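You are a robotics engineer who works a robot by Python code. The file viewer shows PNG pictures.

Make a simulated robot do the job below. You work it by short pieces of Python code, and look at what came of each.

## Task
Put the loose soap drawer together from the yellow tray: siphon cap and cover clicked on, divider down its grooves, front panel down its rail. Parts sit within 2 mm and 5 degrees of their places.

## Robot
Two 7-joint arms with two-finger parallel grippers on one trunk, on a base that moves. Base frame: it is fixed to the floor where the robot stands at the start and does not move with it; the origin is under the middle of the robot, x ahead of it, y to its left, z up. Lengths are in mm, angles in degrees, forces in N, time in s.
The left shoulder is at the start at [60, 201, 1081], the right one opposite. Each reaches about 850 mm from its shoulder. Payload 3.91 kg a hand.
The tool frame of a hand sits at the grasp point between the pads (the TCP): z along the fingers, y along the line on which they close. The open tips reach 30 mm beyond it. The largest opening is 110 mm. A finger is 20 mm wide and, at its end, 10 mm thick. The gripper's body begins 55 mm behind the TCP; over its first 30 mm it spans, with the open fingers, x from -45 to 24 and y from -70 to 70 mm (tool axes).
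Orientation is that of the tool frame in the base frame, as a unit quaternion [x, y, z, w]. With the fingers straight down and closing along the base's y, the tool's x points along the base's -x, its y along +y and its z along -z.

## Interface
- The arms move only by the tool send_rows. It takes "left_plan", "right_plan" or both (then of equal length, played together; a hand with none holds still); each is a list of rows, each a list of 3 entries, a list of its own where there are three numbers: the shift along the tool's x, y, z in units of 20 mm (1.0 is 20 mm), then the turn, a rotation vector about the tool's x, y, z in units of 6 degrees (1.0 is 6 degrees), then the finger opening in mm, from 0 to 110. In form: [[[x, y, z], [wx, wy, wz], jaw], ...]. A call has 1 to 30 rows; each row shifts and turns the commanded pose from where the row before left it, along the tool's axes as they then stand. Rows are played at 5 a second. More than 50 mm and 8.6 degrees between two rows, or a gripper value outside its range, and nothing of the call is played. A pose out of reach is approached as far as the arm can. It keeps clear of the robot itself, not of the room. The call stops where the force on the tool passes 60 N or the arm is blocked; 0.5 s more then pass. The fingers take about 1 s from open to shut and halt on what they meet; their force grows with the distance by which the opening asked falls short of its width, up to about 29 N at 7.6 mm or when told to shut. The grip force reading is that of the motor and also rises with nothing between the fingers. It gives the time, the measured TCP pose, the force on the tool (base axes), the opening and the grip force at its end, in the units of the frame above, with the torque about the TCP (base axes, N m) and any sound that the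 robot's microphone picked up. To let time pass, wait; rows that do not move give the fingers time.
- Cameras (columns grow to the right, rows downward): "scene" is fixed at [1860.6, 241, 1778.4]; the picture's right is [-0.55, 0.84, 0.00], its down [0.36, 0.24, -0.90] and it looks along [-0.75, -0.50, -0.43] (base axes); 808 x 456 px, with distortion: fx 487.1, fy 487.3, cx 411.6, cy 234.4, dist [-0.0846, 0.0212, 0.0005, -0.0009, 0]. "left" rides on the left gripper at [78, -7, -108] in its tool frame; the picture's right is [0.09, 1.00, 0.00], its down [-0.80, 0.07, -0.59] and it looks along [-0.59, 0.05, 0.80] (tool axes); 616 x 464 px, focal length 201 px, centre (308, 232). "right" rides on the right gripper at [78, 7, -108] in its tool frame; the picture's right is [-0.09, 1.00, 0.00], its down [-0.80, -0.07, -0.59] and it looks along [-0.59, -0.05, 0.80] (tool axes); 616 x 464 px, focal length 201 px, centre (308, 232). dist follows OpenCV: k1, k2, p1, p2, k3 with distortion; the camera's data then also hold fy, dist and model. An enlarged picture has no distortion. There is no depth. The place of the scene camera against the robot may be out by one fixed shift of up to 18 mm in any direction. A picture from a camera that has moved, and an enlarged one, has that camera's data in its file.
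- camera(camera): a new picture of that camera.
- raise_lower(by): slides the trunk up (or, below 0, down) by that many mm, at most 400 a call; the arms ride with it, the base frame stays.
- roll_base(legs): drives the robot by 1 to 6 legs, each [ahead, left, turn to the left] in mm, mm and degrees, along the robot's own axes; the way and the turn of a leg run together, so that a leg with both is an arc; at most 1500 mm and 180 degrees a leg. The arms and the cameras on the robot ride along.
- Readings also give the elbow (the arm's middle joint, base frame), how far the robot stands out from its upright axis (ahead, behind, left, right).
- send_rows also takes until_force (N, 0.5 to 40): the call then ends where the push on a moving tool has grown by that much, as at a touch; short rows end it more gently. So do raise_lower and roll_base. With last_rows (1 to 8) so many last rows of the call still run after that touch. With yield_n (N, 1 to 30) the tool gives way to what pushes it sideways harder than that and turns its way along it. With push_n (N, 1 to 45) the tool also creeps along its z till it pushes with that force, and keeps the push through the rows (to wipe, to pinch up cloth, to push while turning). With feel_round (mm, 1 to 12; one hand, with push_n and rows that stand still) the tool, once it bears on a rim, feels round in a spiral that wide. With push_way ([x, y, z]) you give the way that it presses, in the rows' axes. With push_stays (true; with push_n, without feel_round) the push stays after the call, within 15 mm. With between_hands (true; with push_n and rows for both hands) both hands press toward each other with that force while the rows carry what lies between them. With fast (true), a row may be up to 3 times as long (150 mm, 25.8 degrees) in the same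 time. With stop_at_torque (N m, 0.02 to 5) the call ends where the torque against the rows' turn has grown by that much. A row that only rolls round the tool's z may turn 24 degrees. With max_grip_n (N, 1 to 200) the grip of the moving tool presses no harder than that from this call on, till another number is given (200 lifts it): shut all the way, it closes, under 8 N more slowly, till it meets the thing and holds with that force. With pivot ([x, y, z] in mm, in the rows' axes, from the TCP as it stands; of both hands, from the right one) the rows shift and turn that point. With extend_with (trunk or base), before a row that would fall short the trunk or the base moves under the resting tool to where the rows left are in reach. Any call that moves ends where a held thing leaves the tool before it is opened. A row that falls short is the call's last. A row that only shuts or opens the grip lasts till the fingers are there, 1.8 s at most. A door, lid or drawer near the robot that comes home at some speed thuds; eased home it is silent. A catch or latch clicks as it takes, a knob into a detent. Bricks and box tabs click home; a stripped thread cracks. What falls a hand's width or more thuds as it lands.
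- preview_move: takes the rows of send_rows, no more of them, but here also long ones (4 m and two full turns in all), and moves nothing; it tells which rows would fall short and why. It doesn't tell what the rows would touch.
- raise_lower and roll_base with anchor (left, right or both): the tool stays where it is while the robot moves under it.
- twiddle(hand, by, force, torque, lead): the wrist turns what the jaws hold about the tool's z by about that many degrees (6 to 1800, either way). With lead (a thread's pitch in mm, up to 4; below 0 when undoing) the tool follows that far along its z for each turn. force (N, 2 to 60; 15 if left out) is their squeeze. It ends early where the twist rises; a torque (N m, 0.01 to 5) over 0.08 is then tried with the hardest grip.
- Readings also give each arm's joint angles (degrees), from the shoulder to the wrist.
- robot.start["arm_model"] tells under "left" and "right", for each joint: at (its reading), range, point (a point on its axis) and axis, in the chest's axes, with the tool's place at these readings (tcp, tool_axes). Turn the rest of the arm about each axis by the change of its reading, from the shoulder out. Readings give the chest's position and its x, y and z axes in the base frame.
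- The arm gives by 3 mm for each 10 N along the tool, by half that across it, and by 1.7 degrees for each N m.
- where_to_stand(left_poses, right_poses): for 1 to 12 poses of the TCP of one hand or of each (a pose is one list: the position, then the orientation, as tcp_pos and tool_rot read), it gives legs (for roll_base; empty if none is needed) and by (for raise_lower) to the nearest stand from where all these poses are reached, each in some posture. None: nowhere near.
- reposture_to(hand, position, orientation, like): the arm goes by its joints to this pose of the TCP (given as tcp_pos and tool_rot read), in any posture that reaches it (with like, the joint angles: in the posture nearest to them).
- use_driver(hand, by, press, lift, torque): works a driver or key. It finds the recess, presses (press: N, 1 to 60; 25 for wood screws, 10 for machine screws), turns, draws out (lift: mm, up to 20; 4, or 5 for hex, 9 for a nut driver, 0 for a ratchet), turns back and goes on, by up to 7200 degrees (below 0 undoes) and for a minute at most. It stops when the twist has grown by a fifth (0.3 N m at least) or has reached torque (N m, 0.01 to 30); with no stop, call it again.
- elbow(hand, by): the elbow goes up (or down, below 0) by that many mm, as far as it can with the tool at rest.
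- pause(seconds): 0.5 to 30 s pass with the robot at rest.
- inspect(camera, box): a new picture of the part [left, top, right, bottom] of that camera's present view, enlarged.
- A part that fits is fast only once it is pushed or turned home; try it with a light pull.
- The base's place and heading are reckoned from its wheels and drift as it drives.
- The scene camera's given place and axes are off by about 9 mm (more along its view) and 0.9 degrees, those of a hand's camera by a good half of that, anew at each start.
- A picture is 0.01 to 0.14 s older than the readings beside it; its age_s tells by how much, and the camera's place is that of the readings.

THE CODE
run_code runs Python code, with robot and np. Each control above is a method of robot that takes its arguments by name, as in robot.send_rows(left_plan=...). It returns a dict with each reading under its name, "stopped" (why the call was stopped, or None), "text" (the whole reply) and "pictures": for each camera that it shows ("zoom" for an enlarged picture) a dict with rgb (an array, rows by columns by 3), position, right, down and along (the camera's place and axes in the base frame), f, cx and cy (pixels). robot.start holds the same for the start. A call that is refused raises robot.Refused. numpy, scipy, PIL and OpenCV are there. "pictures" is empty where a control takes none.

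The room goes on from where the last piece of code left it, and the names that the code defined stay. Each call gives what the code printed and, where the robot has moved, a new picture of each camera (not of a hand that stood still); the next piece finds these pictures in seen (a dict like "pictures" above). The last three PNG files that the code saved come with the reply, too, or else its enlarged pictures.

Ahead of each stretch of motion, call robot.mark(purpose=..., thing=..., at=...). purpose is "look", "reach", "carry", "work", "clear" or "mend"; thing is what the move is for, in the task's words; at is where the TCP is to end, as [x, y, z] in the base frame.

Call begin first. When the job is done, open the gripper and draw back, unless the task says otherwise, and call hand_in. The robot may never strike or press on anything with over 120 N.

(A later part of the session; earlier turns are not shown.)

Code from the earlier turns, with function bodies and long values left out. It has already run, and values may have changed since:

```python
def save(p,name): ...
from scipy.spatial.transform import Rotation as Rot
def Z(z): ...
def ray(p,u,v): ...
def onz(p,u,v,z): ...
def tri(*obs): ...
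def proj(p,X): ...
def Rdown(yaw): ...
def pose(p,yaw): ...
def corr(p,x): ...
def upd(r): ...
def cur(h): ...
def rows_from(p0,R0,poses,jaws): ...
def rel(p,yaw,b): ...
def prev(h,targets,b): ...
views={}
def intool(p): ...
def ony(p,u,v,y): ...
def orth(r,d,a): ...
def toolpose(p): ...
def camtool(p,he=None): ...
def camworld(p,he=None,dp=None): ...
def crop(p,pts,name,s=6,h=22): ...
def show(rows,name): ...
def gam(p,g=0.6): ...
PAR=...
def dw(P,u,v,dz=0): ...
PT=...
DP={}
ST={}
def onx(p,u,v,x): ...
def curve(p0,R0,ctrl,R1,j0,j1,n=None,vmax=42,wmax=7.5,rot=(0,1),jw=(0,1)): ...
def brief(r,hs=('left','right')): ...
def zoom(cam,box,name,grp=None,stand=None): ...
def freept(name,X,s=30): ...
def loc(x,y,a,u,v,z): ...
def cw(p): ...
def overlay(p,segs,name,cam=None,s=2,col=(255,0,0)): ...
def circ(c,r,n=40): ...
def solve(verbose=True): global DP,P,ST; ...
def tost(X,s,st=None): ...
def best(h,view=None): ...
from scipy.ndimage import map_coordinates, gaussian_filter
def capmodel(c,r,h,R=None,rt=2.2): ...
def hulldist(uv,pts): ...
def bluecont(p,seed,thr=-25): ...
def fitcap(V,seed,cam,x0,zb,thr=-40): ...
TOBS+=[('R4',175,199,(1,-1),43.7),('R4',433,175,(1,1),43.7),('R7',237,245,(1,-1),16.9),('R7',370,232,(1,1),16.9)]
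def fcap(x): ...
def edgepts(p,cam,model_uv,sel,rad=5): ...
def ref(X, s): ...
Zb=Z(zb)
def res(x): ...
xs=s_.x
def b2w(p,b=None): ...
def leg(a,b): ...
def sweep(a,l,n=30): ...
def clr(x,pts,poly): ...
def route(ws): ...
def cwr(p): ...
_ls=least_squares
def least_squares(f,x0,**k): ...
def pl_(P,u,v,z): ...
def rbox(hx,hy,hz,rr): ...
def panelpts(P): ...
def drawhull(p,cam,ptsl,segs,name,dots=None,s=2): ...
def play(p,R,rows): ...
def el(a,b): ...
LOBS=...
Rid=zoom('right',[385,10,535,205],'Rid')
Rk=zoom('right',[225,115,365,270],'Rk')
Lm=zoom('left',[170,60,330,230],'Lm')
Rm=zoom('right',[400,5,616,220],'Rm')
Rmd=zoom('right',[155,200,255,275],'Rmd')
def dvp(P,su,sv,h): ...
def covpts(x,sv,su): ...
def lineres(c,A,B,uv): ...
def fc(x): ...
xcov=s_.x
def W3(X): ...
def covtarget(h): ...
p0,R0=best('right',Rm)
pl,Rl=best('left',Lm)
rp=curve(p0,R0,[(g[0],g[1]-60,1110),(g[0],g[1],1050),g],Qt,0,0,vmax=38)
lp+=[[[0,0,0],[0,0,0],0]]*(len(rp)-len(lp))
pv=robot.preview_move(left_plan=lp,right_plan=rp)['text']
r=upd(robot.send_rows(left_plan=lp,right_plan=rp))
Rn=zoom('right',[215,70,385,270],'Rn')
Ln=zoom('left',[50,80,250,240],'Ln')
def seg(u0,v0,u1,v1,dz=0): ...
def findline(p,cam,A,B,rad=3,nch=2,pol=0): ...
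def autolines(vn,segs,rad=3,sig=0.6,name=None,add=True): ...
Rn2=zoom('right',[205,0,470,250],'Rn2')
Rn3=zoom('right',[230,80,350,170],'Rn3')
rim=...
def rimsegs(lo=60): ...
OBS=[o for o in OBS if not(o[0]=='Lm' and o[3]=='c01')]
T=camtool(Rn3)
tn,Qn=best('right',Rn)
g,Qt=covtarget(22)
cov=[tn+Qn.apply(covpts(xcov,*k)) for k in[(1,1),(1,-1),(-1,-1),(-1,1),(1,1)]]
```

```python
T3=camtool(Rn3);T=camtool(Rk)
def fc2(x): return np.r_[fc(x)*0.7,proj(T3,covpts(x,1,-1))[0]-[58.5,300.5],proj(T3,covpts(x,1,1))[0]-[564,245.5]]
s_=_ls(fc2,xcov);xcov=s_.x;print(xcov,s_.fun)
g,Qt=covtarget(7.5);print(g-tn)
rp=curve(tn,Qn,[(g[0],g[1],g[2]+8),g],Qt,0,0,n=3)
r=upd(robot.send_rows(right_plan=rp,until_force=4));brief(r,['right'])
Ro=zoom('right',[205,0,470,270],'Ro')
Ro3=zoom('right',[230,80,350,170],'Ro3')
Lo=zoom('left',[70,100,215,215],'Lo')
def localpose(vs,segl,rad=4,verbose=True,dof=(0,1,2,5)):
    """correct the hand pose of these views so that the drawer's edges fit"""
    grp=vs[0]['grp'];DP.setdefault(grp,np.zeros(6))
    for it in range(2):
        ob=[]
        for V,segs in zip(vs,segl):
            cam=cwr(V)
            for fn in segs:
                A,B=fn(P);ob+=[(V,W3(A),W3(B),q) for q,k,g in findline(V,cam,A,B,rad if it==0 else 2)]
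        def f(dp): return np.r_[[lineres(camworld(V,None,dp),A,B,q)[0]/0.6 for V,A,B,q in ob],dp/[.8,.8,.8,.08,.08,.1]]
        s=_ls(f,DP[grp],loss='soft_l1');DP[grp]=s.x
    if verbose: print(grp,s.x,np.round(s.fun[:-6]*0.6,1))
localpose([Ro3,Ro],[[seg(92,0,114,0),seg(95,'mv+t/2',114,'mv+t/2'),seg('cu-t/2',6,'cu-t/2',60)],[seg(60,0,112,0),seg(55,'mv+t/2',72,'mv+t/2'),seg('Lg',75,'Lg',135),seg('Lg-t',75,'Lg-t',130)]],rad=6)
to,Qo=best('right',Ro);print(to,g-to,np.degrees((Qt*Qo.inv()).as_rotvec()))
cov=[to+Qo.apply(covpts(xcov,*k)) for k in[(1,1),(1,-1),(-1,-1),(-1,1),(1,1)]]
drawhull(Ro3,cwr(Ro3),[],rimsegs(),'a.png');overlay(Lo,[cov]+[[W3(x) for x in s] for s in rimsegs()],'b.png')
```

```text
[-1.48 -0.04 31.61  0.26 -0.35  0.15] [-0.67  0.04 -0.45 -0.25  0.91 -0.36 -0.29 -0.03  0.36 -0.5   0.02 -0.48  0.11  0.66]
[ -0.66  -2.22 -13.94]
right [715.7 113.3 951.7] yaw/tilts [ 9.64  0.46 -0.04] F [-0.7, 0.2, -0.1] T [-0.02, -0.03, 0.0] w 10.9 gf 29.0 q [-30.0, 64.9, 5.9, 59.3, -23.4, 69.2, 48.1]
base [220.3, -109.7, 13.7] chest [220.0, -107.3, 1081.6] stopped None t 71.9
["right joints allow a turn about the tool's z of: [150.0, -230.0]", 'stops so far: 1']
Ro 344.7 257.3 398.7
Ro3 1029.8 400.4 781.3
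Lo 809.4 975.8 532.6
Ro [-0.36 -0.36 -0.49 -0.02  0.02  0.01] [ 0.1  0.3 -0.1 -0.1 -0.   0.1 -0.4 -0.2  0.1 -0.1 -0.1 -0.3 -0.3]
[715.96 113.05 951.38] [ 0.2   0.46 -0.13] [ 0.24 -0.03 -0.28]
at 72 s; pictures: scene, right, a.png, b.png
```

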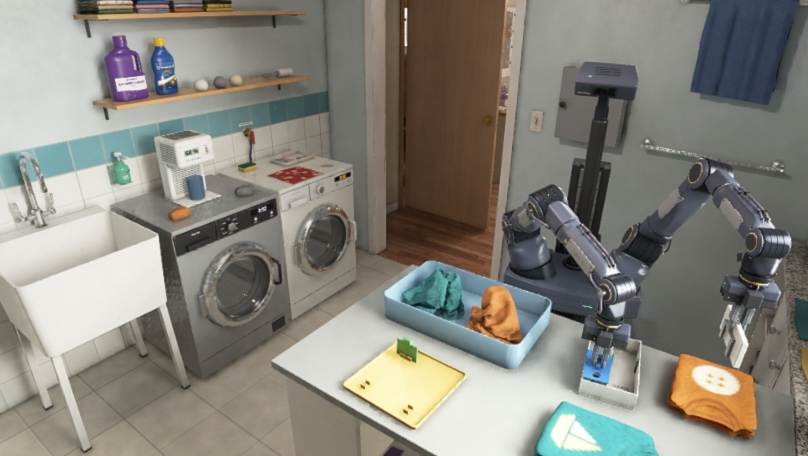

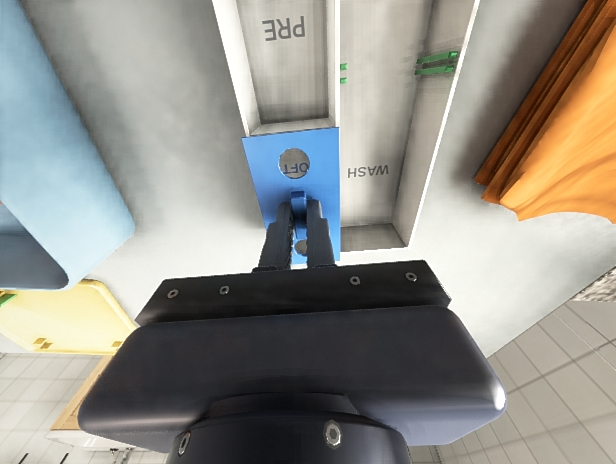

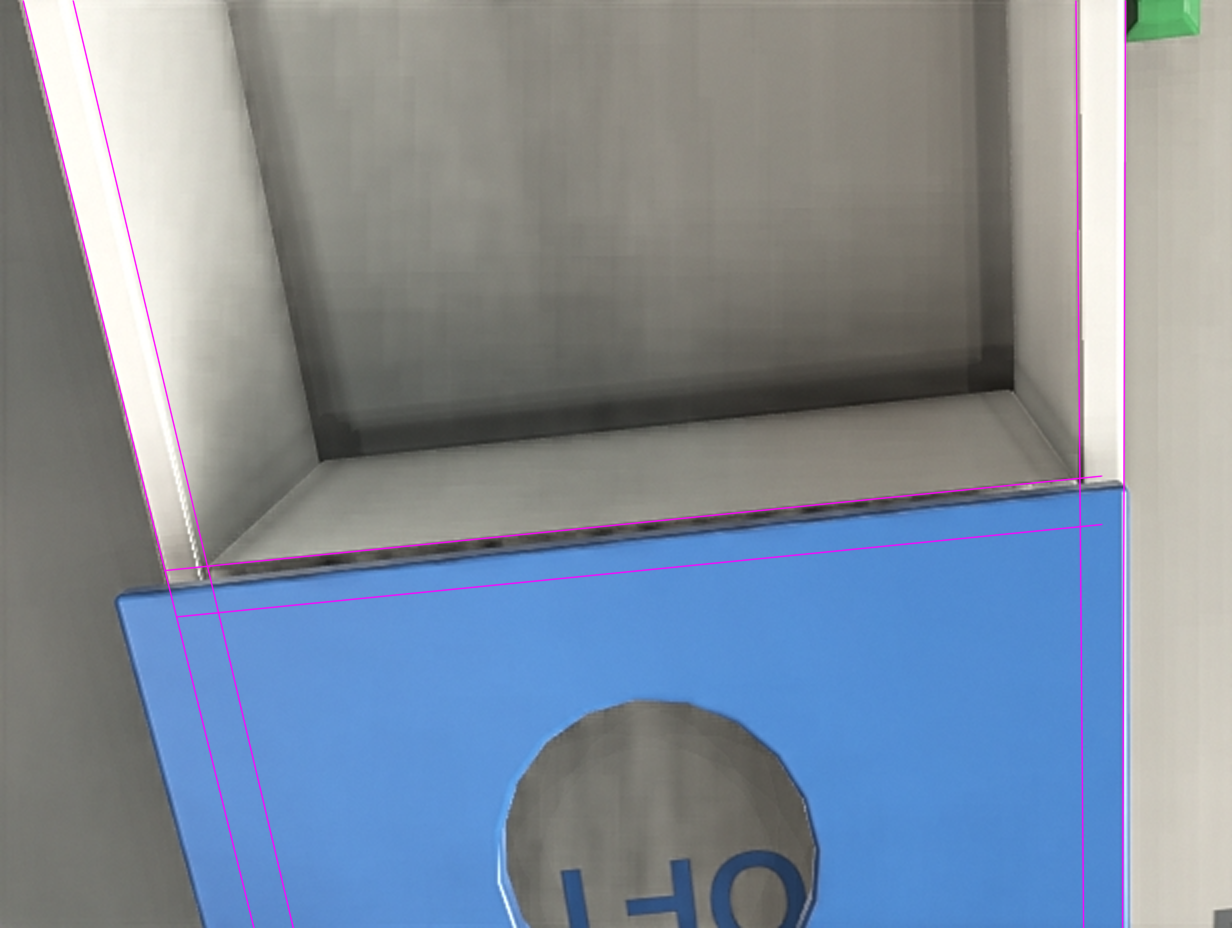

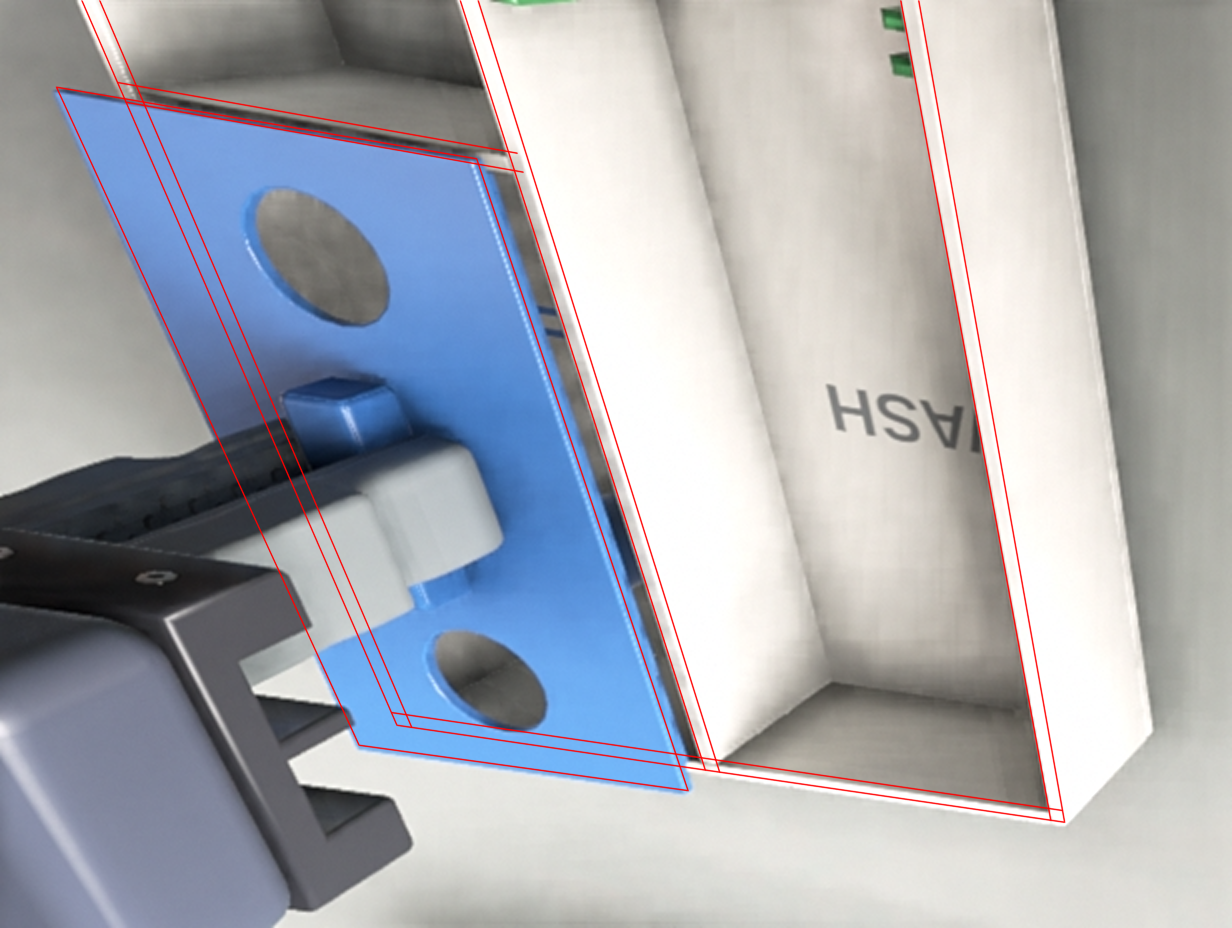

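```python
robot.mark(purpose='work',thing='cover',at=[float(g[0]),float(g[1]),float(g[2]-7.5)])
ps=[(g+[0,0,-z],Qt) for z in (1,3,5,7,9,11,13,15,17)]
r=upd(robot.send_rows(right_plan=rows_from(to,Qo,ps,[0]*len(ps)),until_force=14));brief(r,['right'])
Rp_=zoom('right',[205,0,470,270],'Rp')
Rp3=zoom('right',[230,80,350,170],'Rp3')
Lp_=zoom('left',[70,100,215,215],'Lp')
Sp=zoom('scene',[570,345,650,412],'Sp')
```

```text
right [715.4 112.7 943.2] yaw/tilts [9.17 0.25 0.21] F [1.7, 0.4, -0.8] T [0.03, -0.07, 0.0] w 10.9 gf 29.3 q [-30.0, 65.4, 5.7, 59.7, -23.3, 67.9, 48.7]
base [220.3, -109.7, 13.7] chest [220.0, -107.4, 1081.5] stopped stopped in row 9 (right hand): the force on the tool changed by as much as was asked; the commanded pose now lies on the row's line, as far along as the tool got t 74.3
["right joints allow a turn about the tool's z of: [150.0, -230.0]", 'heard: snap', 'stops so far: 1', "stopped in row 9 (right hand): the force on the tool changed by as much as was asked; the commanded pose now lies on the row's line, as far along as the tool got"]
Rp 344.7 257.3 398.7
Rp3 1029.8 400.4 781.3
Lp 809.4 975.8 532.6
Sp 3122.5 -899.8 -718.0
at 74 s; pictures: scene, right, 139_zoom.png, 140_zoom.png, 141_zoom.png
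```

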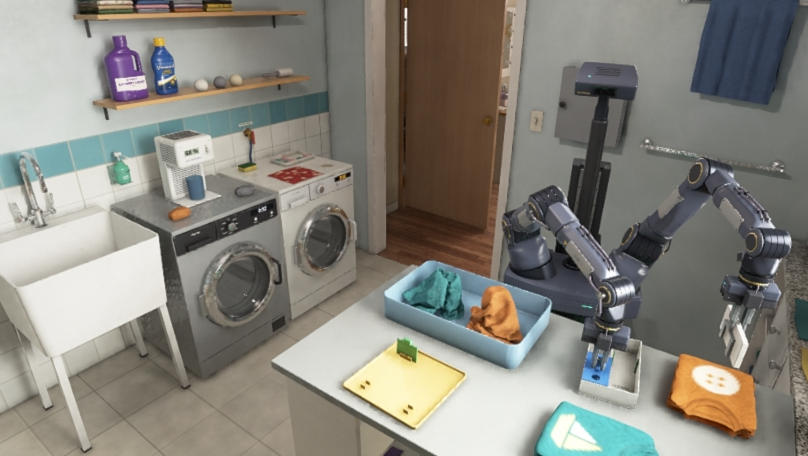

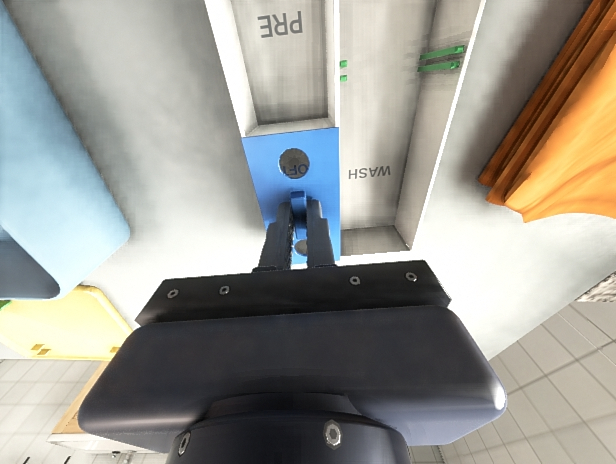

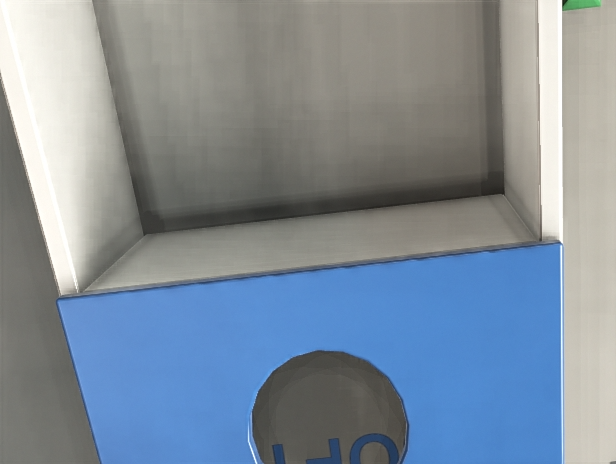

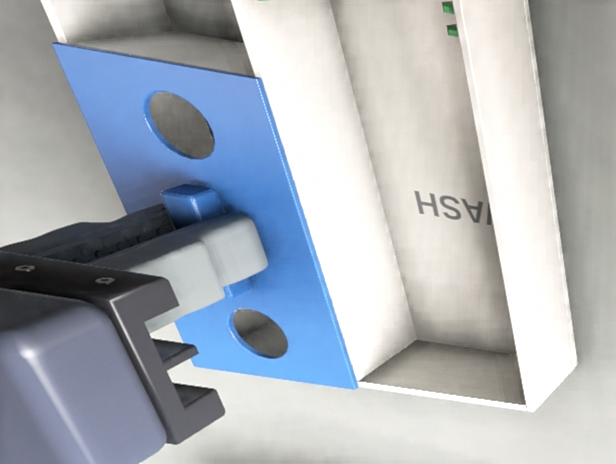

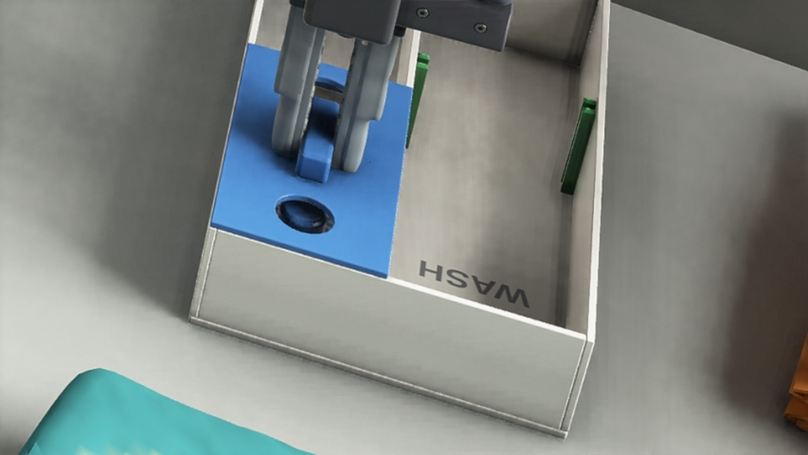

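```python
Rp4=zoom('right',[330,35,480,95],'Rp4')
Rp5=zoom('right',[410,30,480,90],'Rp5')
Lp2=zoom('left',[105,70,195,125],'Lp2')
def dvloc(X): return Rot.from_euler('z',-P['dva'],degrees=True).apply(np.array(X)-[P['dvx'],P['dvy'],P['trz']])
a,b_=cwr(Rid),cwr(Rmd);Bc=corr(Zb,xs)
print('tab top -y +x',dvloc(tri((a,389,209),(b_,143,323))[0]),'top +y +x',dvloc(tri((a,336,362),(b_,225,333))[0]),'top +y -x',dvloc(tri((a,379,358),(b_,225,313))[0]),'top -y -x',dvloc(tri((a,443,203),(b_,141,305))[0]))
print('tab bottom',dvloc(onx(a,334,205,P['dvx']+1.5)),dvloc(onx(b_,238,287,P['dvx']-6.5)))
```

```text
Rp4 823.8 -90.3 917.8
Rp5 1551.4 -751.5 1562.1
Lp2 1373.1 1389.4 1152.6
tab top -y +x [  1.25 -12.39  62.52] top +y +x [ 0.85 12.17 62.79] top +y -x [-7.47 12.78 62.03] top -y -x [ -6.75 -11.99  62.51]
tab bottom [  2.25 -12.28  50.61] [-7.24 11.89 49.65]
at 74 s; pictures: 143_zoom.png, 144_zoom.png, 145_zoom.png
```

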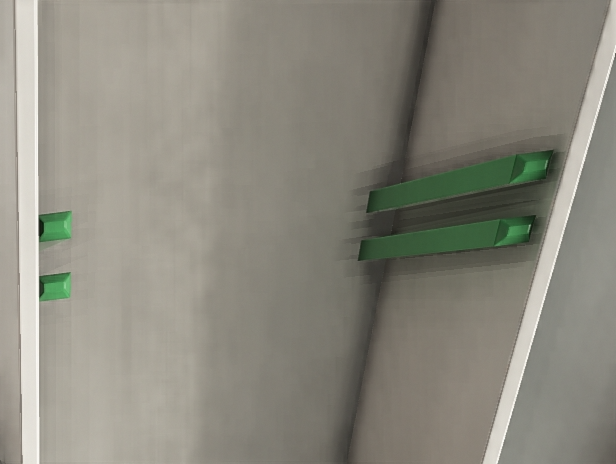

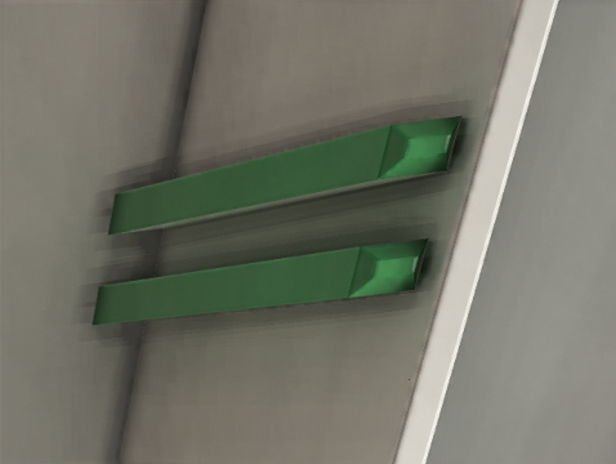

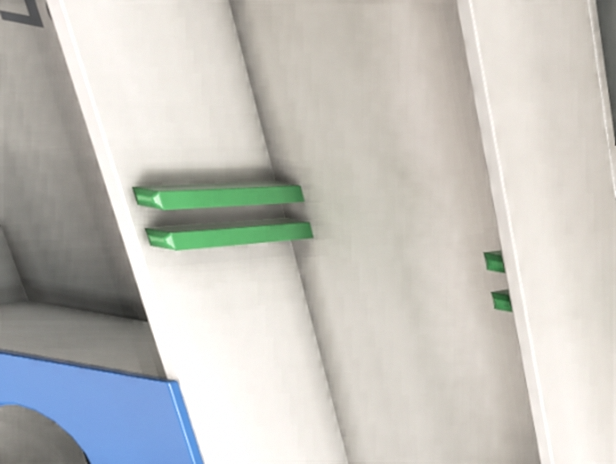

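```python
for V in (Rp_,Rp3,Rp4,Rp5,Lp_,Lp2): V['stand']=4
STAND=4;ST[4]=ST[3]+[0.2,1,0]
n0=len(LOBS)
OBS+=[('Lp',529,412,'c11',1.5)]
autolines('Rp3',[seg(92,0,114,0),seg(95,'mv+t/2',114,'mv+t/2')],rad=8)
autolines('Rp',[seg(62,0,112,0),seg(60,'mv+t/2',72,'mv+t/2'),seg(62,'W',235,'W'),seg('Lg-t',75,'Lg-t',130)],rad=4)
autolines('Rp4',[seg(60,'mv+t/2',78,'mv+t/2'),seg(98,'mv+t/2',115,'mv+t/2'),seg(72,'W',115,'W')],rad=6)
autolines('Lp',[seg('Lg-t',80,'Lg-t',130),seg(110,'W-t',225,'W-t')],rad=4)
PT['covn0']=lambda P:dw(P,P['cu']-P['t']/2,0.2,2.3);PT['covn1']=lambda P:dw(P,P['cu']-P['t']/2,P['mv']+P['t']/2-0.2,2.3)
OBS+=[('Rp3',58.5,300.5,'covn0',2),('Rp3',563.5,245.5,'covn1',2)]
sol=solve(False);print(ST,DP['Rp'],DP['Lp'],np.round(sol.fun[2*len(OBS+TOBS)+n0:2*len(OBS+TOBS)+len(LOBS)],1))
def dloc(X):
    Y=Rot.from_euler('z',-P['hd'],degrees=True).apply(np.array(X)-[P['ox'],P['oy'],P['zt']]);return Y
def onv(cam,u,v,vv):
    o,d=ray(cam,u,v);o=dloc(o);d=Rot.from_euler('z',-P['hd'],degrees=True).apply(d);return o+d*(vv-o[1])/d[1]
def onzl(cam,u,v,zz): return dloc(onz(cam,u,v,P['zt']+zz))
c5=cwr(Rp5);c4=cwr(Rp4);cl=cwr(Lp2)
print('far ribs foot',[onzl(c5,u,v,-P['H']+3) for u,v in[(114,195),(108,235),(98,286),(92,325)]])
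print('far ribs shoulder at wall',[onv(c5,u,v,P['W']-3) for u,v in[(462,116),(449,171),(428,239),(416,290)]])
print('far ribs shoulder free',[onv(c5,u,v,P['W']-8) for u,v in[(389,126),(379,178),(359,248),(349,298)]])
print('near ribs foot',[onzl(cl,u,v,-P['H']+3) for u,v in[(301,185),(305,202),(310,221),(314,238)]])
print('near ribs shoulder wall',[onv(cl,u,v,P['mv']+1.5) for u,v in[(132,187),(139,207),(145,228),(152,248)]])
print('near ribs tri',[dloc(tri((cl,*a),(c4,*b))[0]) for a,b in[((160,189),(72,211)),((166,209),(71,239)),((171,231),(71,272)),((177,250),(70,298))]])
```

```text
Rp3 0 [(np.float64(-2.8), 77), (np.float64(-2.6), 81)]; Rp3 1 [(np.float64(-5.0), 80), (np.float64(-4.8), 61)]; 
Rp 0 [(np.float64(-1.4), 115), (np.float64(-1.2), 116)]; Rp 1 [(np.float64(-2.0), 94), (np.float64(-2.0), 90)]; Rp 2 [(np.float64(-2.2), 78), (np.float64(-1.4), 61)]; Rp 3 [(np.float64(0.8), 105), (np.float64(0.8), 114)]; 
Rp4 0 [(np.float64(-4.8), 76), (np.float64(-4.8), 84)]; Rp4 1 [(np.float64(-4.0), 88), (np.float64(-4.0), 73)]; Rp4 2 [(np.float64(-5.4), 84)]; 
Lp 0 [(np.float64(-0.8), 61), (np.float64(-0.6), 77)]; Lp 1 [(np.float64(-0.4), 78), (np.float64(-0.4), 96)]; 
{0: array([-0.38, -4.06, -0.35]), 2: array([-42.21,  -5.14,   2.73]), 3: array([-22.79, -23.94,   1.1 ]), 4: array([-22.47, -23.33,   1.07])} [ 0.1   0.09  0.38  0.   -0.   -0.02] [-0.1  -0.08 -0.02 -0.    0.02  0.01] [ 0.1  0.3  0.1  0.1 -0.5 -0.4  0.1 -0.   0.3  0.5  0.3  0.3 -0.  -0.3  0.  -0.2 -0.2 -0.4  0.   0.5  0.7]
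far ribs foot [array([ 84.65, 131.68, -46.38]), array([ 87.57, 131.78, -46.38]), array([ 91.37, 131.69, -46.38]), array([ 94.37, 131.77, -46.38])]
far ribs shoulder at wall [array([ 84.65, 136.36,  -2.58]), array([ 87.65, 136.36,  -2.36]), array([ 91.44, 136.36,  -2.68]), array([ 94.42, 136.36,  -2.45])]
far ribs shoulder free [array([ 84.68, 131.36,  -2.77]), array([ 87.55, 131.36,  -2.38]), array([ 91.48, 131.36,  -2.7 ]), array([ 94.42, 131.36,  -2.36])]
near ribs foot [array([ 84.32,  70.28, -46.38]), array([ 87.47,  70.23, -46.38]), array([ 91.01,  70.3 , -46.38]), array([ 94.24,  70.25, -46.38])]
near ribs shoulder wall [array([84.4 , 66.09, -2.07]), array([87.67, 66.09, -2.29]), array([91.14, 66.09, -2.17]), array([94.51, 66.09, -2.4 ])]
near ribs tri [array([84.31, 71.03, -2.68]), array([87.46, 70.99, -2.71]), array([91.13, 70.98, -2.3 ]), array([94.24, 70.93, -2.42])]
at 74 s; pictures: none, as the robot has not moved
```

```python
GU=89.42
dg=W3(dvp(P,-0.3-P['dvl']*0,0,0));dg=W3(loc(P['dvx'],P['dvy'],P['dva'],-0.3,0,944));yawd=90+P['dva']+ST[3][2];print(dg,yawd)
robot.mark(purpose='clear',thing='cover',at=[715,113,1000])
r=upd(robot.send_rows(right_plan=[[[0,0,0],[0,0,0],24]]));brief(r,['right'])
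assert r['right_grip_width']>18
robot.mark(purpose='reach',thing='divider',at=[float(x) for x in dg])
p0,R0=best('right')
rp=curve(p0,R0,[p0+[0,0,130],(830,-120,1080),(dg[0]-5,dg[1],1080),(dg[0],dg[1],985)],Rdown(yawd),24,36,vmax=45,wmax=8,rot=(0.08,0.92),jw=(0.1,0.6))
print(play(p0,R0,rp).round())
pv=robot.preview_move(right_plan=rp)['text'];print(len(rp),pv);assert 'every row' in pv
r=upd(robot.send_rows(right_plan=rp));brief(r)
Rq=zoom('right',[240,110,360,230],'Rq',stand=3)
Lq=zoom('left',[20,0,230,215],'Lq')
```

```text
[ 924.98 -355.9   944.  ] 87.6157524762693
right [714.4 114.9 943.4] yaw/tilts [9.06 0.25 0.21] F [-0.7, 0.3, 0.3] T [-0.01, -0.03, 0.02] w 23.7 gf 0.0 q [-30.0, 65.5, 5.6, 59.8, -23.3, 67.9, 48.7]
base [220.3, -109.7, 13.7] chest [219.9, -107.3, 1081.6] stopped None t 75.4
["right joints allow a turn about the tool's z of: [150.0, -230.0]", 'stops so far: 1']
[[ 716.  115.  948.]
 [ 717.  113.  963.]
 [ 721.  104.  985.]
 [ 731.   82. 1010.]
 [ 747.   48. 1031.]
 [ 765.   10. 1045.]
 [ 782.  -30. 1054.]
 [ 800.  -70. 1060.]
 [ 818. -110. 1063.]
 [ 836. -151. 1064.]
 [ 853. -191. 1063.]
 [ 871. -232. 1059.]
 [ 888. -272. 1052.]
 [ 904. -310. 1039.]
 [ 916. -338. 1023.]
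 [ 922. -352. 1004.]
 [ 925. -356.  990.]
 [ 925. -356.  985.]]
18 every row is in reach
left [ 608.6  387.9 1115.6] yaw/tilts [13.67  0.09 -0.24] F [0.4, -0.7, -1.2] T [0.01, -0.03, -0.04] w 13.2 gf 29.4 q [1.0, 24.1, -17.9, 70.4, -11.9, 80.7, -15.7]
right [ 925.8 -357.   982.3] yaw/tilts [87.57  0.08  0.24] F [-0.2, -0.4, 0.2] T [-0.03, -0.06, -0.02] w 36.0 gf 0.0 q [21.0, 55.4, 16.4, 39.7, -33.1, 82.6, -82.6]
base [220.3, -109.7, 13.7] chest [221.1, -108.7, 1084.4] stopped None t 80.0
["right joints allow a turn about the tool's z of: [270.0, -90.0]", 'stops so far: 1']
Rq 775.7 338.9 471.7
Lq 432.9 664.7 500.7
at 80 s; pictures: scene, right, 150_zoom.png, 151_zoom.png
```

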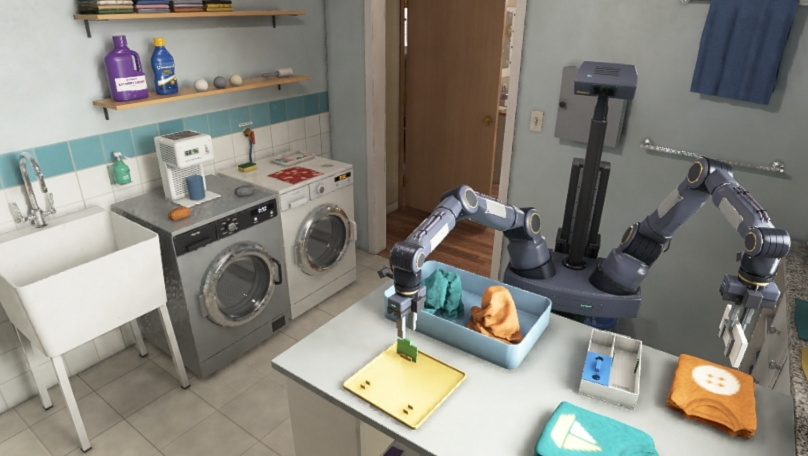

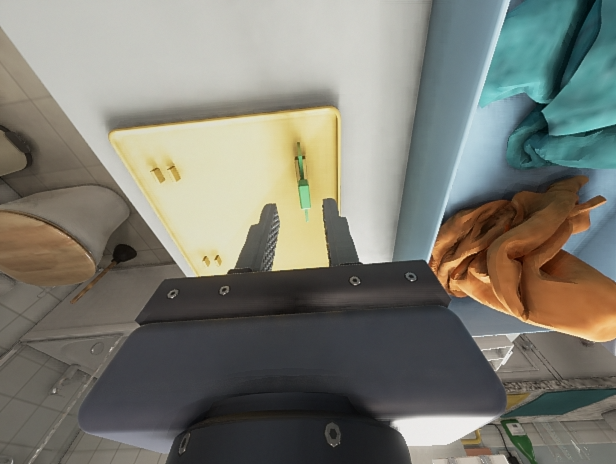

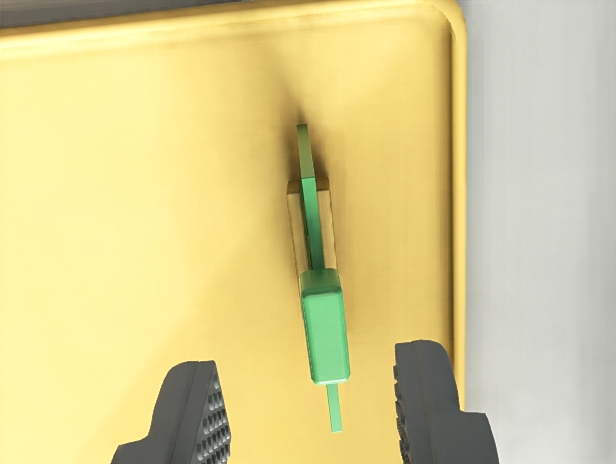

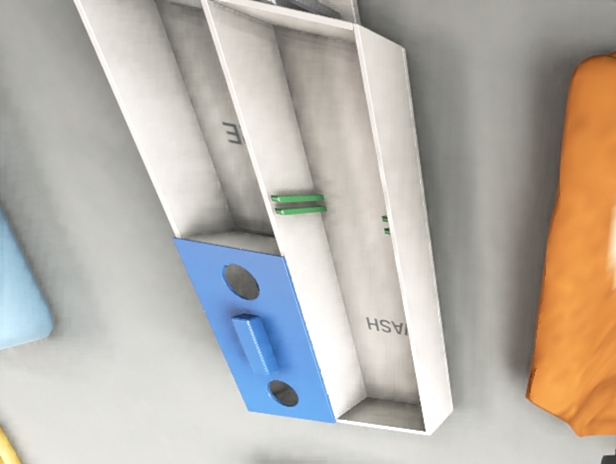

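```python
OBS+=[('Rq',297,125,'eb0',1),('Rq',307,124.5,'db0',1),('Rq',301,178,'et0',1),('Rq',315,177,'dt0',1),('Rq',331,432,'et1',1),('Rq',342,431,'dt1',1)]
sol=solve(False);print({k:round(P[k],2) for k in('dvx','dvy','dva','dvw','dvh','dvl','dvt','trz')},DP['Rq'],ST)
c=cwr(Rq)
overlay(Rq,[[PT[n](P) for n in('eb0','db0','dt0','dt1','et1','et0','eb0')],[PT['et0'](P),PT['dt0'](P)]],'a.png',cam=c,s=2)
print('holder',[dvloc(onz(c,u,v,P['trz']+10)) for u,v in[(287,195),(301,193),(317,191),(330,190)]])
```

```text
{'dvx': np.float64(941.9), 'dvy': np.float64(-336.75), 'dva': np.float64(-3.66), 'dvw': np.float64(69.02), 'dvh': np.float64(50.97), 'dvl': np.float64(-2.7), 'dvt': np.float64(2.87), 'trz': np.float64(865.1)} [-0.26  0.1   0.04 -0.01 -0.    0.01] {0: array([-0.35, -4.07, -0.35]), 2: array([-43.27,  -5.57,   2.85]), 3: array([-22.65, -24.02,   1.1 ]), 4: array([-22.4 , -23.37,   1.07])}
holder [array([  5.85, -18.79,  10.  ]), array([  1.89, -18.95,  10.  ]), array([ -2.63, -19.06,  10.  ]), array([ -6.27, -18.98,  10.  ])]
at 80 s; pictures: a.png
```

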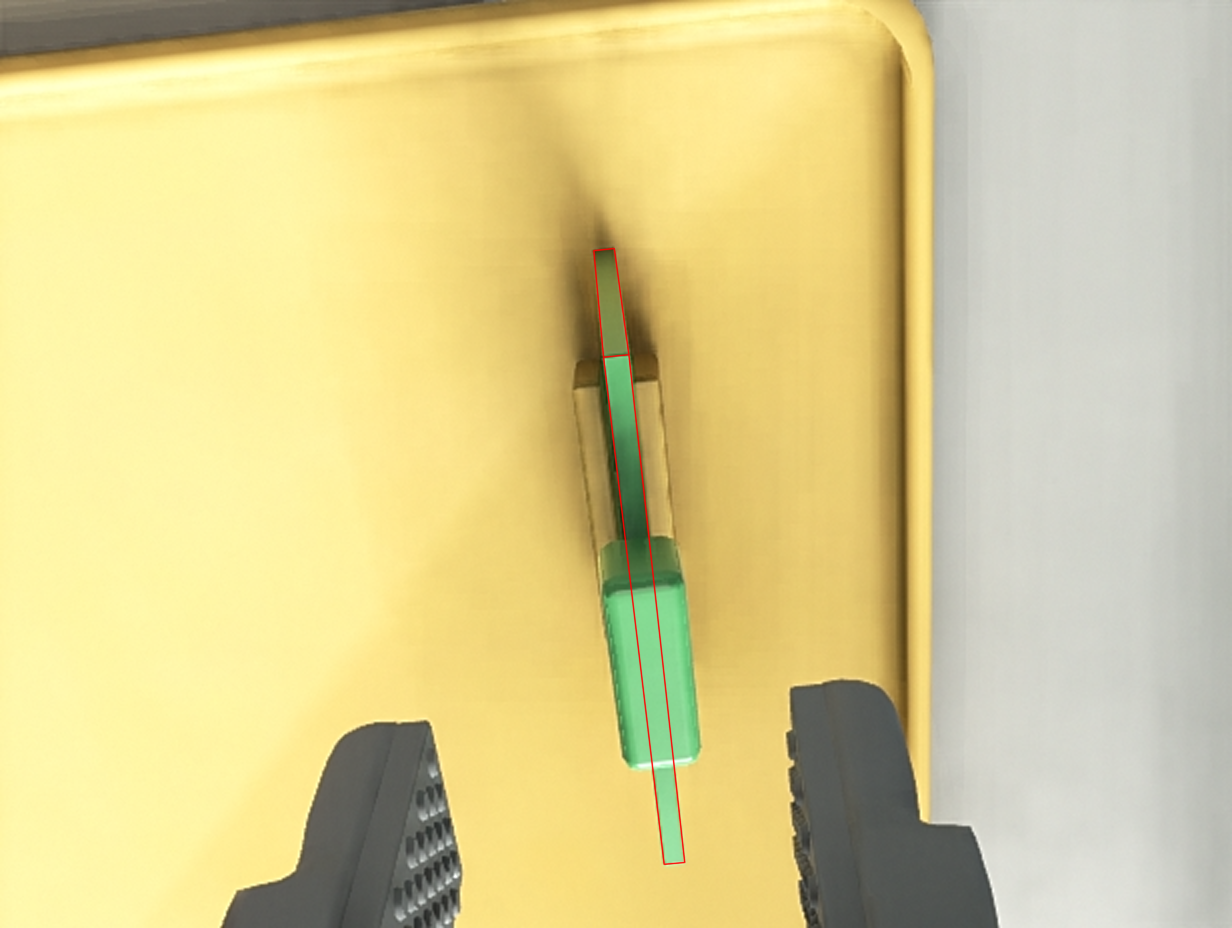

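```python
dg=W3(loc(P['dvx'],P['dvy'],P['dva'],-0.3,0,944));yawd=90+P['dva']+ST[3][2]
p0,R0=best('right',Rq);print(p0,dg,yawd)
rp=curve(p0,R0,[(dg[0],dg[1],968),dg],Rdown(yawd),36,28,n=5)
r=upd(robot.send_rows(right_plan=rp,until_force=5));brief(r,['right'])
Rs=zoom('right',[240,140,360,260],'Rs',stand=3)
overlay(Rs,[[PT[n](P) for n in('eb0','db0','dt0','dt1','et1','et0','eb0')],[PT['et0'](P),PT['dt0'](P)]],'a.png',cam=cwr(Rs),s=2);print(best('right',Rs)[0])
```

```text
[ 925.98 -356.67  982.58] [ 925.36 -356.06  944.  ] 87.43500207049331
right [ 925.4 -357.5  944.4] yaw/tilts [87.57  0.4   0.25] F [0.6, 0.0, 0.1] T [0.03, 0.03, -0.02] w 28.8 gf 0.0 q [22.3, 57.6, 15.8, 42.4, -33.3, 77.9, -81.9]
base [220.3, -109.7, 13.7] chest [221.1, -108.7, 1084.4] stopped None t 82.1
["right joints allow a turn about the tool's z of: [270.0, -90.0]", 'stops so far: 1']
Rs 775.7 338.9 355.7
[ 925.63 -356.51  944.4 ]
at 82 s; pictures: scene, right, a.png
```

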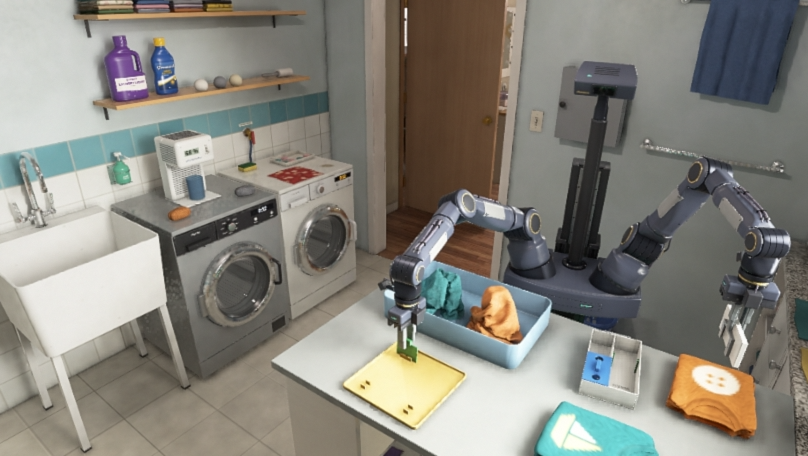

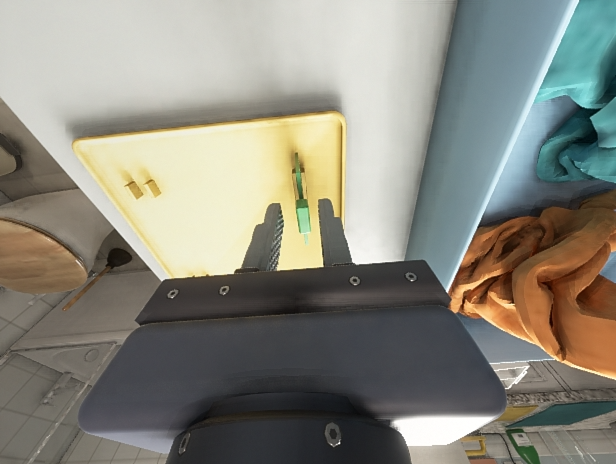

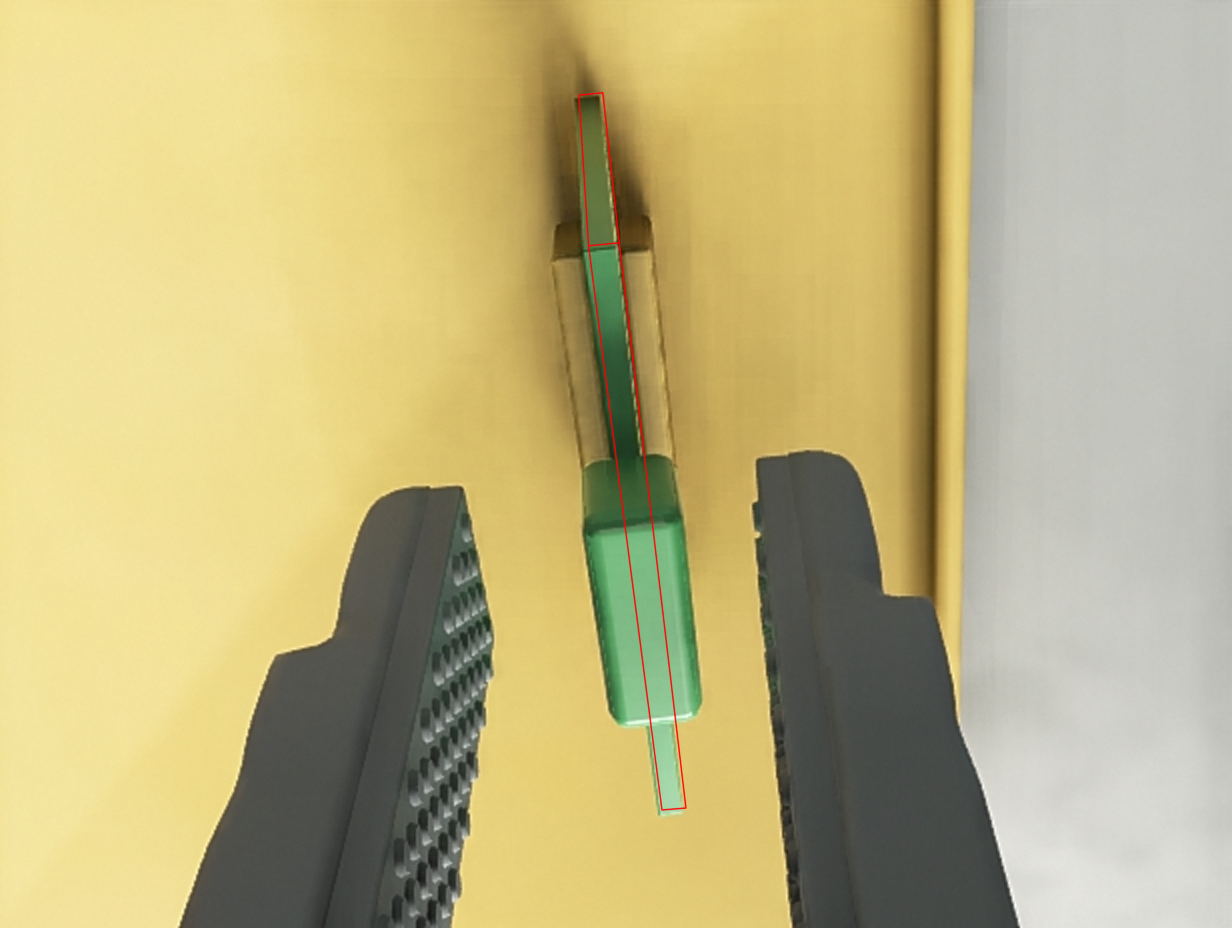

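```python
r=upd(robot.send_rows(right_plan=[[[0,0,0],[0,0,0],0]]));brief(r,['right'])
Rt_=zoom('right',[240,140,360,260],'Rt',stand=3)
St=zoom('scene',[375,315,450,375],'St')
```

```text
right [ 925.2 -357.3  944.1] yaw/tilts [87.57  0.01 -0.32] F [0.5, -0.8, -0.4] T [-0.02, 0.02, -0.02] w 8.9 gf 29.2 q [22.2, 57.3, 15.6, 43.1, -33.6, 77.4, -81.5]
base [220.3, -109.7, 13.7] chest [221.1, -108.7, 1084.4] stopped None t 82.9
["right joints allow a turn about the tool's z of: [270.0, -90.0]", 'stops so far: 1']
Rt 775.7 338.9 355.7
St 3645.9 396.6 -604.1
at 83 s; pictures: scene, right, 157_zoom.png, 158_zoom.png
```

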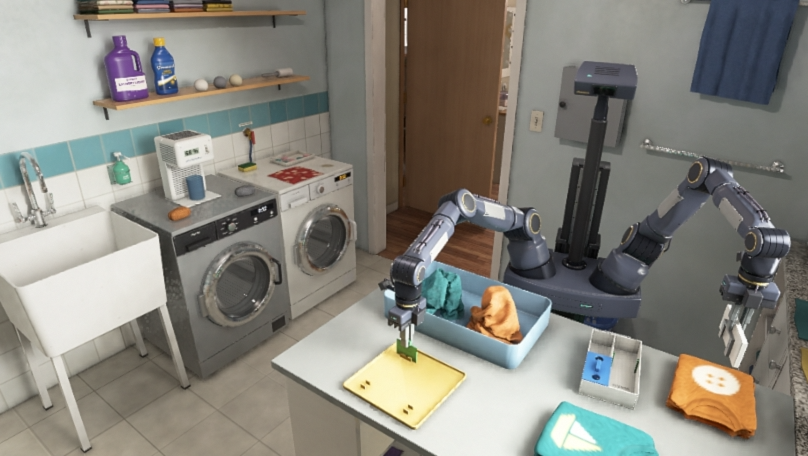

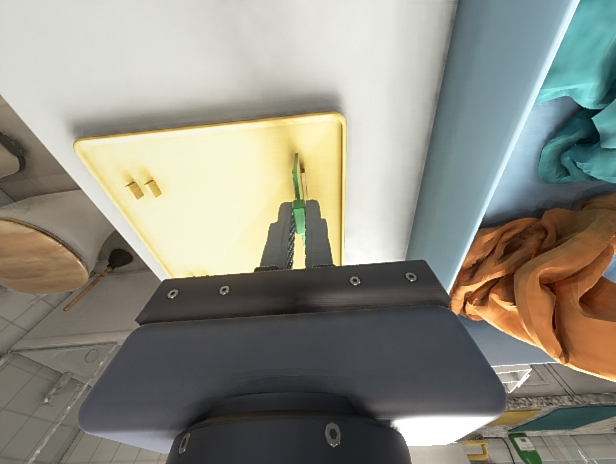

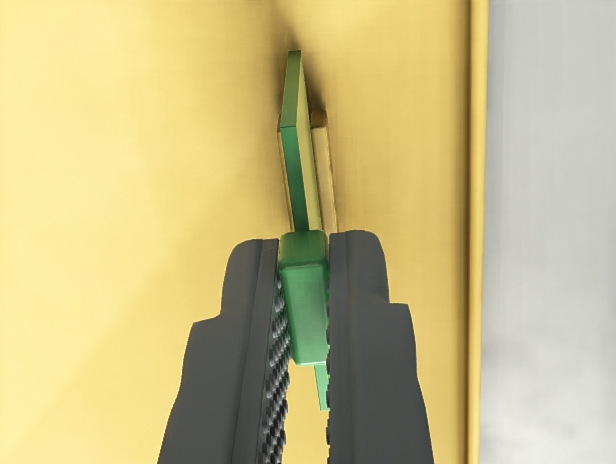

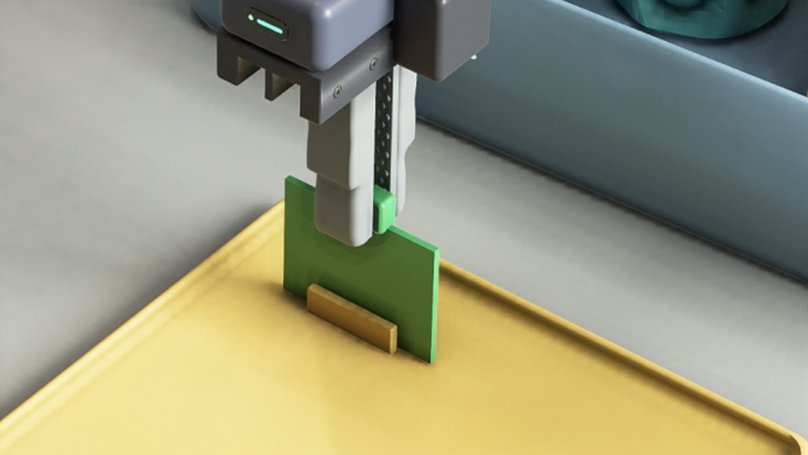

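```python
def W4(X): return tost(np.array(X,float),STAND)
def divpts(x,sx,sy,h): # tool frame; x: bottom centre and rotation
    return Rot.from_rotvec(np.radians(x[3:6])).apply([sx*P['dvw']/2,sy*P['dvt']/2,-h*P['dvh']])+x[:3]
T=camtool(Rt_)
ob=[((1,-1,0),(288.5,51)),((1,1,0),(301,50)),((1,-1,1),(280,127.5)),((1,1,1),(296,126)),((-1,-1,1),(320.5,410.5))]
fd=lambda x:np.r_[np.concatenate([proj(T,divpts(x,*k))[0]-uv for k,uv in ob]),x[4]/0.3,(x[2]-79)/0.7]
s_=_ls(fd,[0,0,79,0,0,0]);xdiv=s_.x;print(xdiv,s_.fun)
def divtarget(h):
    c=W4(dw(P,GU,(P['mv']+P['t']/2+P['W']-P['t'])/2,h));Rw=Rdown(90+P['hd']+ST[STAND][2])
    Rt=Rw*Rot.from_rotvec(np.radians(xdiv[3:6])).inv();return c-Rt.apply(xdiv[:3]),Rt
g,Qt=divtarget(18);print(g)
robot.mark(purpose='carry',thing='divider',at=[float(g[0]),float(g[1]),float(g[2]-64)])
p0,R0=best('right',Rt_)
p1=p0+[0,0,16]
rp=rows_from(p0,R0,[(p0+[0,0,4],R0),(p1,R0)],[0,0])
rest=curve(p1,R0,[p1+[0,0,140],(900,-100,1110),(g[0]+20,g[1],1120),g],Qt,0,0,vmax=45,rot=(0.1,0.9))
rp=rp[:1]+rows_from(p0+[0,0,4],R0,[(p1+[0,0,0],R0)],[0])+rest
# merge the first, very short row of the curve into the lift
rp[2][0]=list(np.array(rp[2][0])+np.array(rp[3][0]));rp[2][1]=list(np.array(rp[2][1])+np.array(rp[3][1]));del rp[3]
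pp=play(p0,R0,rp);print(pp.round(),pp[-1]-g)
pv=robot.preview_move(right_plan=rp)['text'];print(len(rp),pv);assert 'every row' in pv
r=upd(robot.send_rows(right_plan=rp));brief(r)
Ru=zoom('right',[240,110,360,260],'Ru')
Lu=zoom('left',[50,40,200,160],'Lu')
Su=zoom('scene',[585,310,660,385],'Su')
```

```text
[-0.83 -0.6  78.43  0.59 -0.08  0.13] [ 0.28  0.2  -0.27 -0.04  0.34  0.15 -0.3   0.11 -0.05 -0.67 -0.25 -0.82]
[ 618.89  166.65 1005.79]
[[ 926. -357.  948.]
 [ 926. -357.  960.]
 [ 925. -355.  977.]
 [ 924. -349.  997.]
 [ 921. -332. 1022.]
 [ 914. -302. 1045.]
 [ 901. -264. 1063.]
 [ 886. -224. 1076.]
 [ 869. -183. 1085.]
 [ 850. -143. 1090.]
 [ 829. -104. 1094.]
 [ 807.  -65. 1095.]
 [ 783.  -27. 1095.]
 [ 758.   10. 1093.]
 [ 732.   46. 1088.]
 [ 704.   81. 1081.]
 [ 676.  114. 1070.]
 [ 652.  140. 1055.]
 [ 634.  156. 1039.]
 [ 624.  164. 1022.]
 [ 620.  167. 1010.]
 [ 619.  167. 1006.]] [0. 0. 0.]
22 every row is in reach
left [ 609.6  390.  1115.3] yaw/tilts [13.67  0.09 -0.24] F [0.5, -0.1, -0.7] T [0.01, 0.01, 0.01] w 13.2 gf 28.8 q [0.9, 24.2, -17.9, 70.3, -11.9, 80.9, -15.7]
right [ 617.6  167.1 1006.8] yaw/tilts [99.41  0.35  0.3 ] F [-0.1, -0.4, 0.3] T [-0.02, -0.01, 0.0] w 8.9 gf 28.9 q [-34.7, 62.5, 21.9, 62.3, -33.3, 76.1, -24.3]
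base [220.3, -109.7, 13.7] chest [220.4, -106.9, 1083.0] stopped None t 88.5
["right joints allow a turn about the tool's z of: [230.0, -160.0]", 'stops so far: 1']
Ru 620.5 332.7 377.4
Lu 775.7 1015.6 742.4
Su 2826.2 -848.8 -444.1
at 89 s; pictures: scene, right, 162_zoom.png, 163_zoom.png, 164_zoom.png
```

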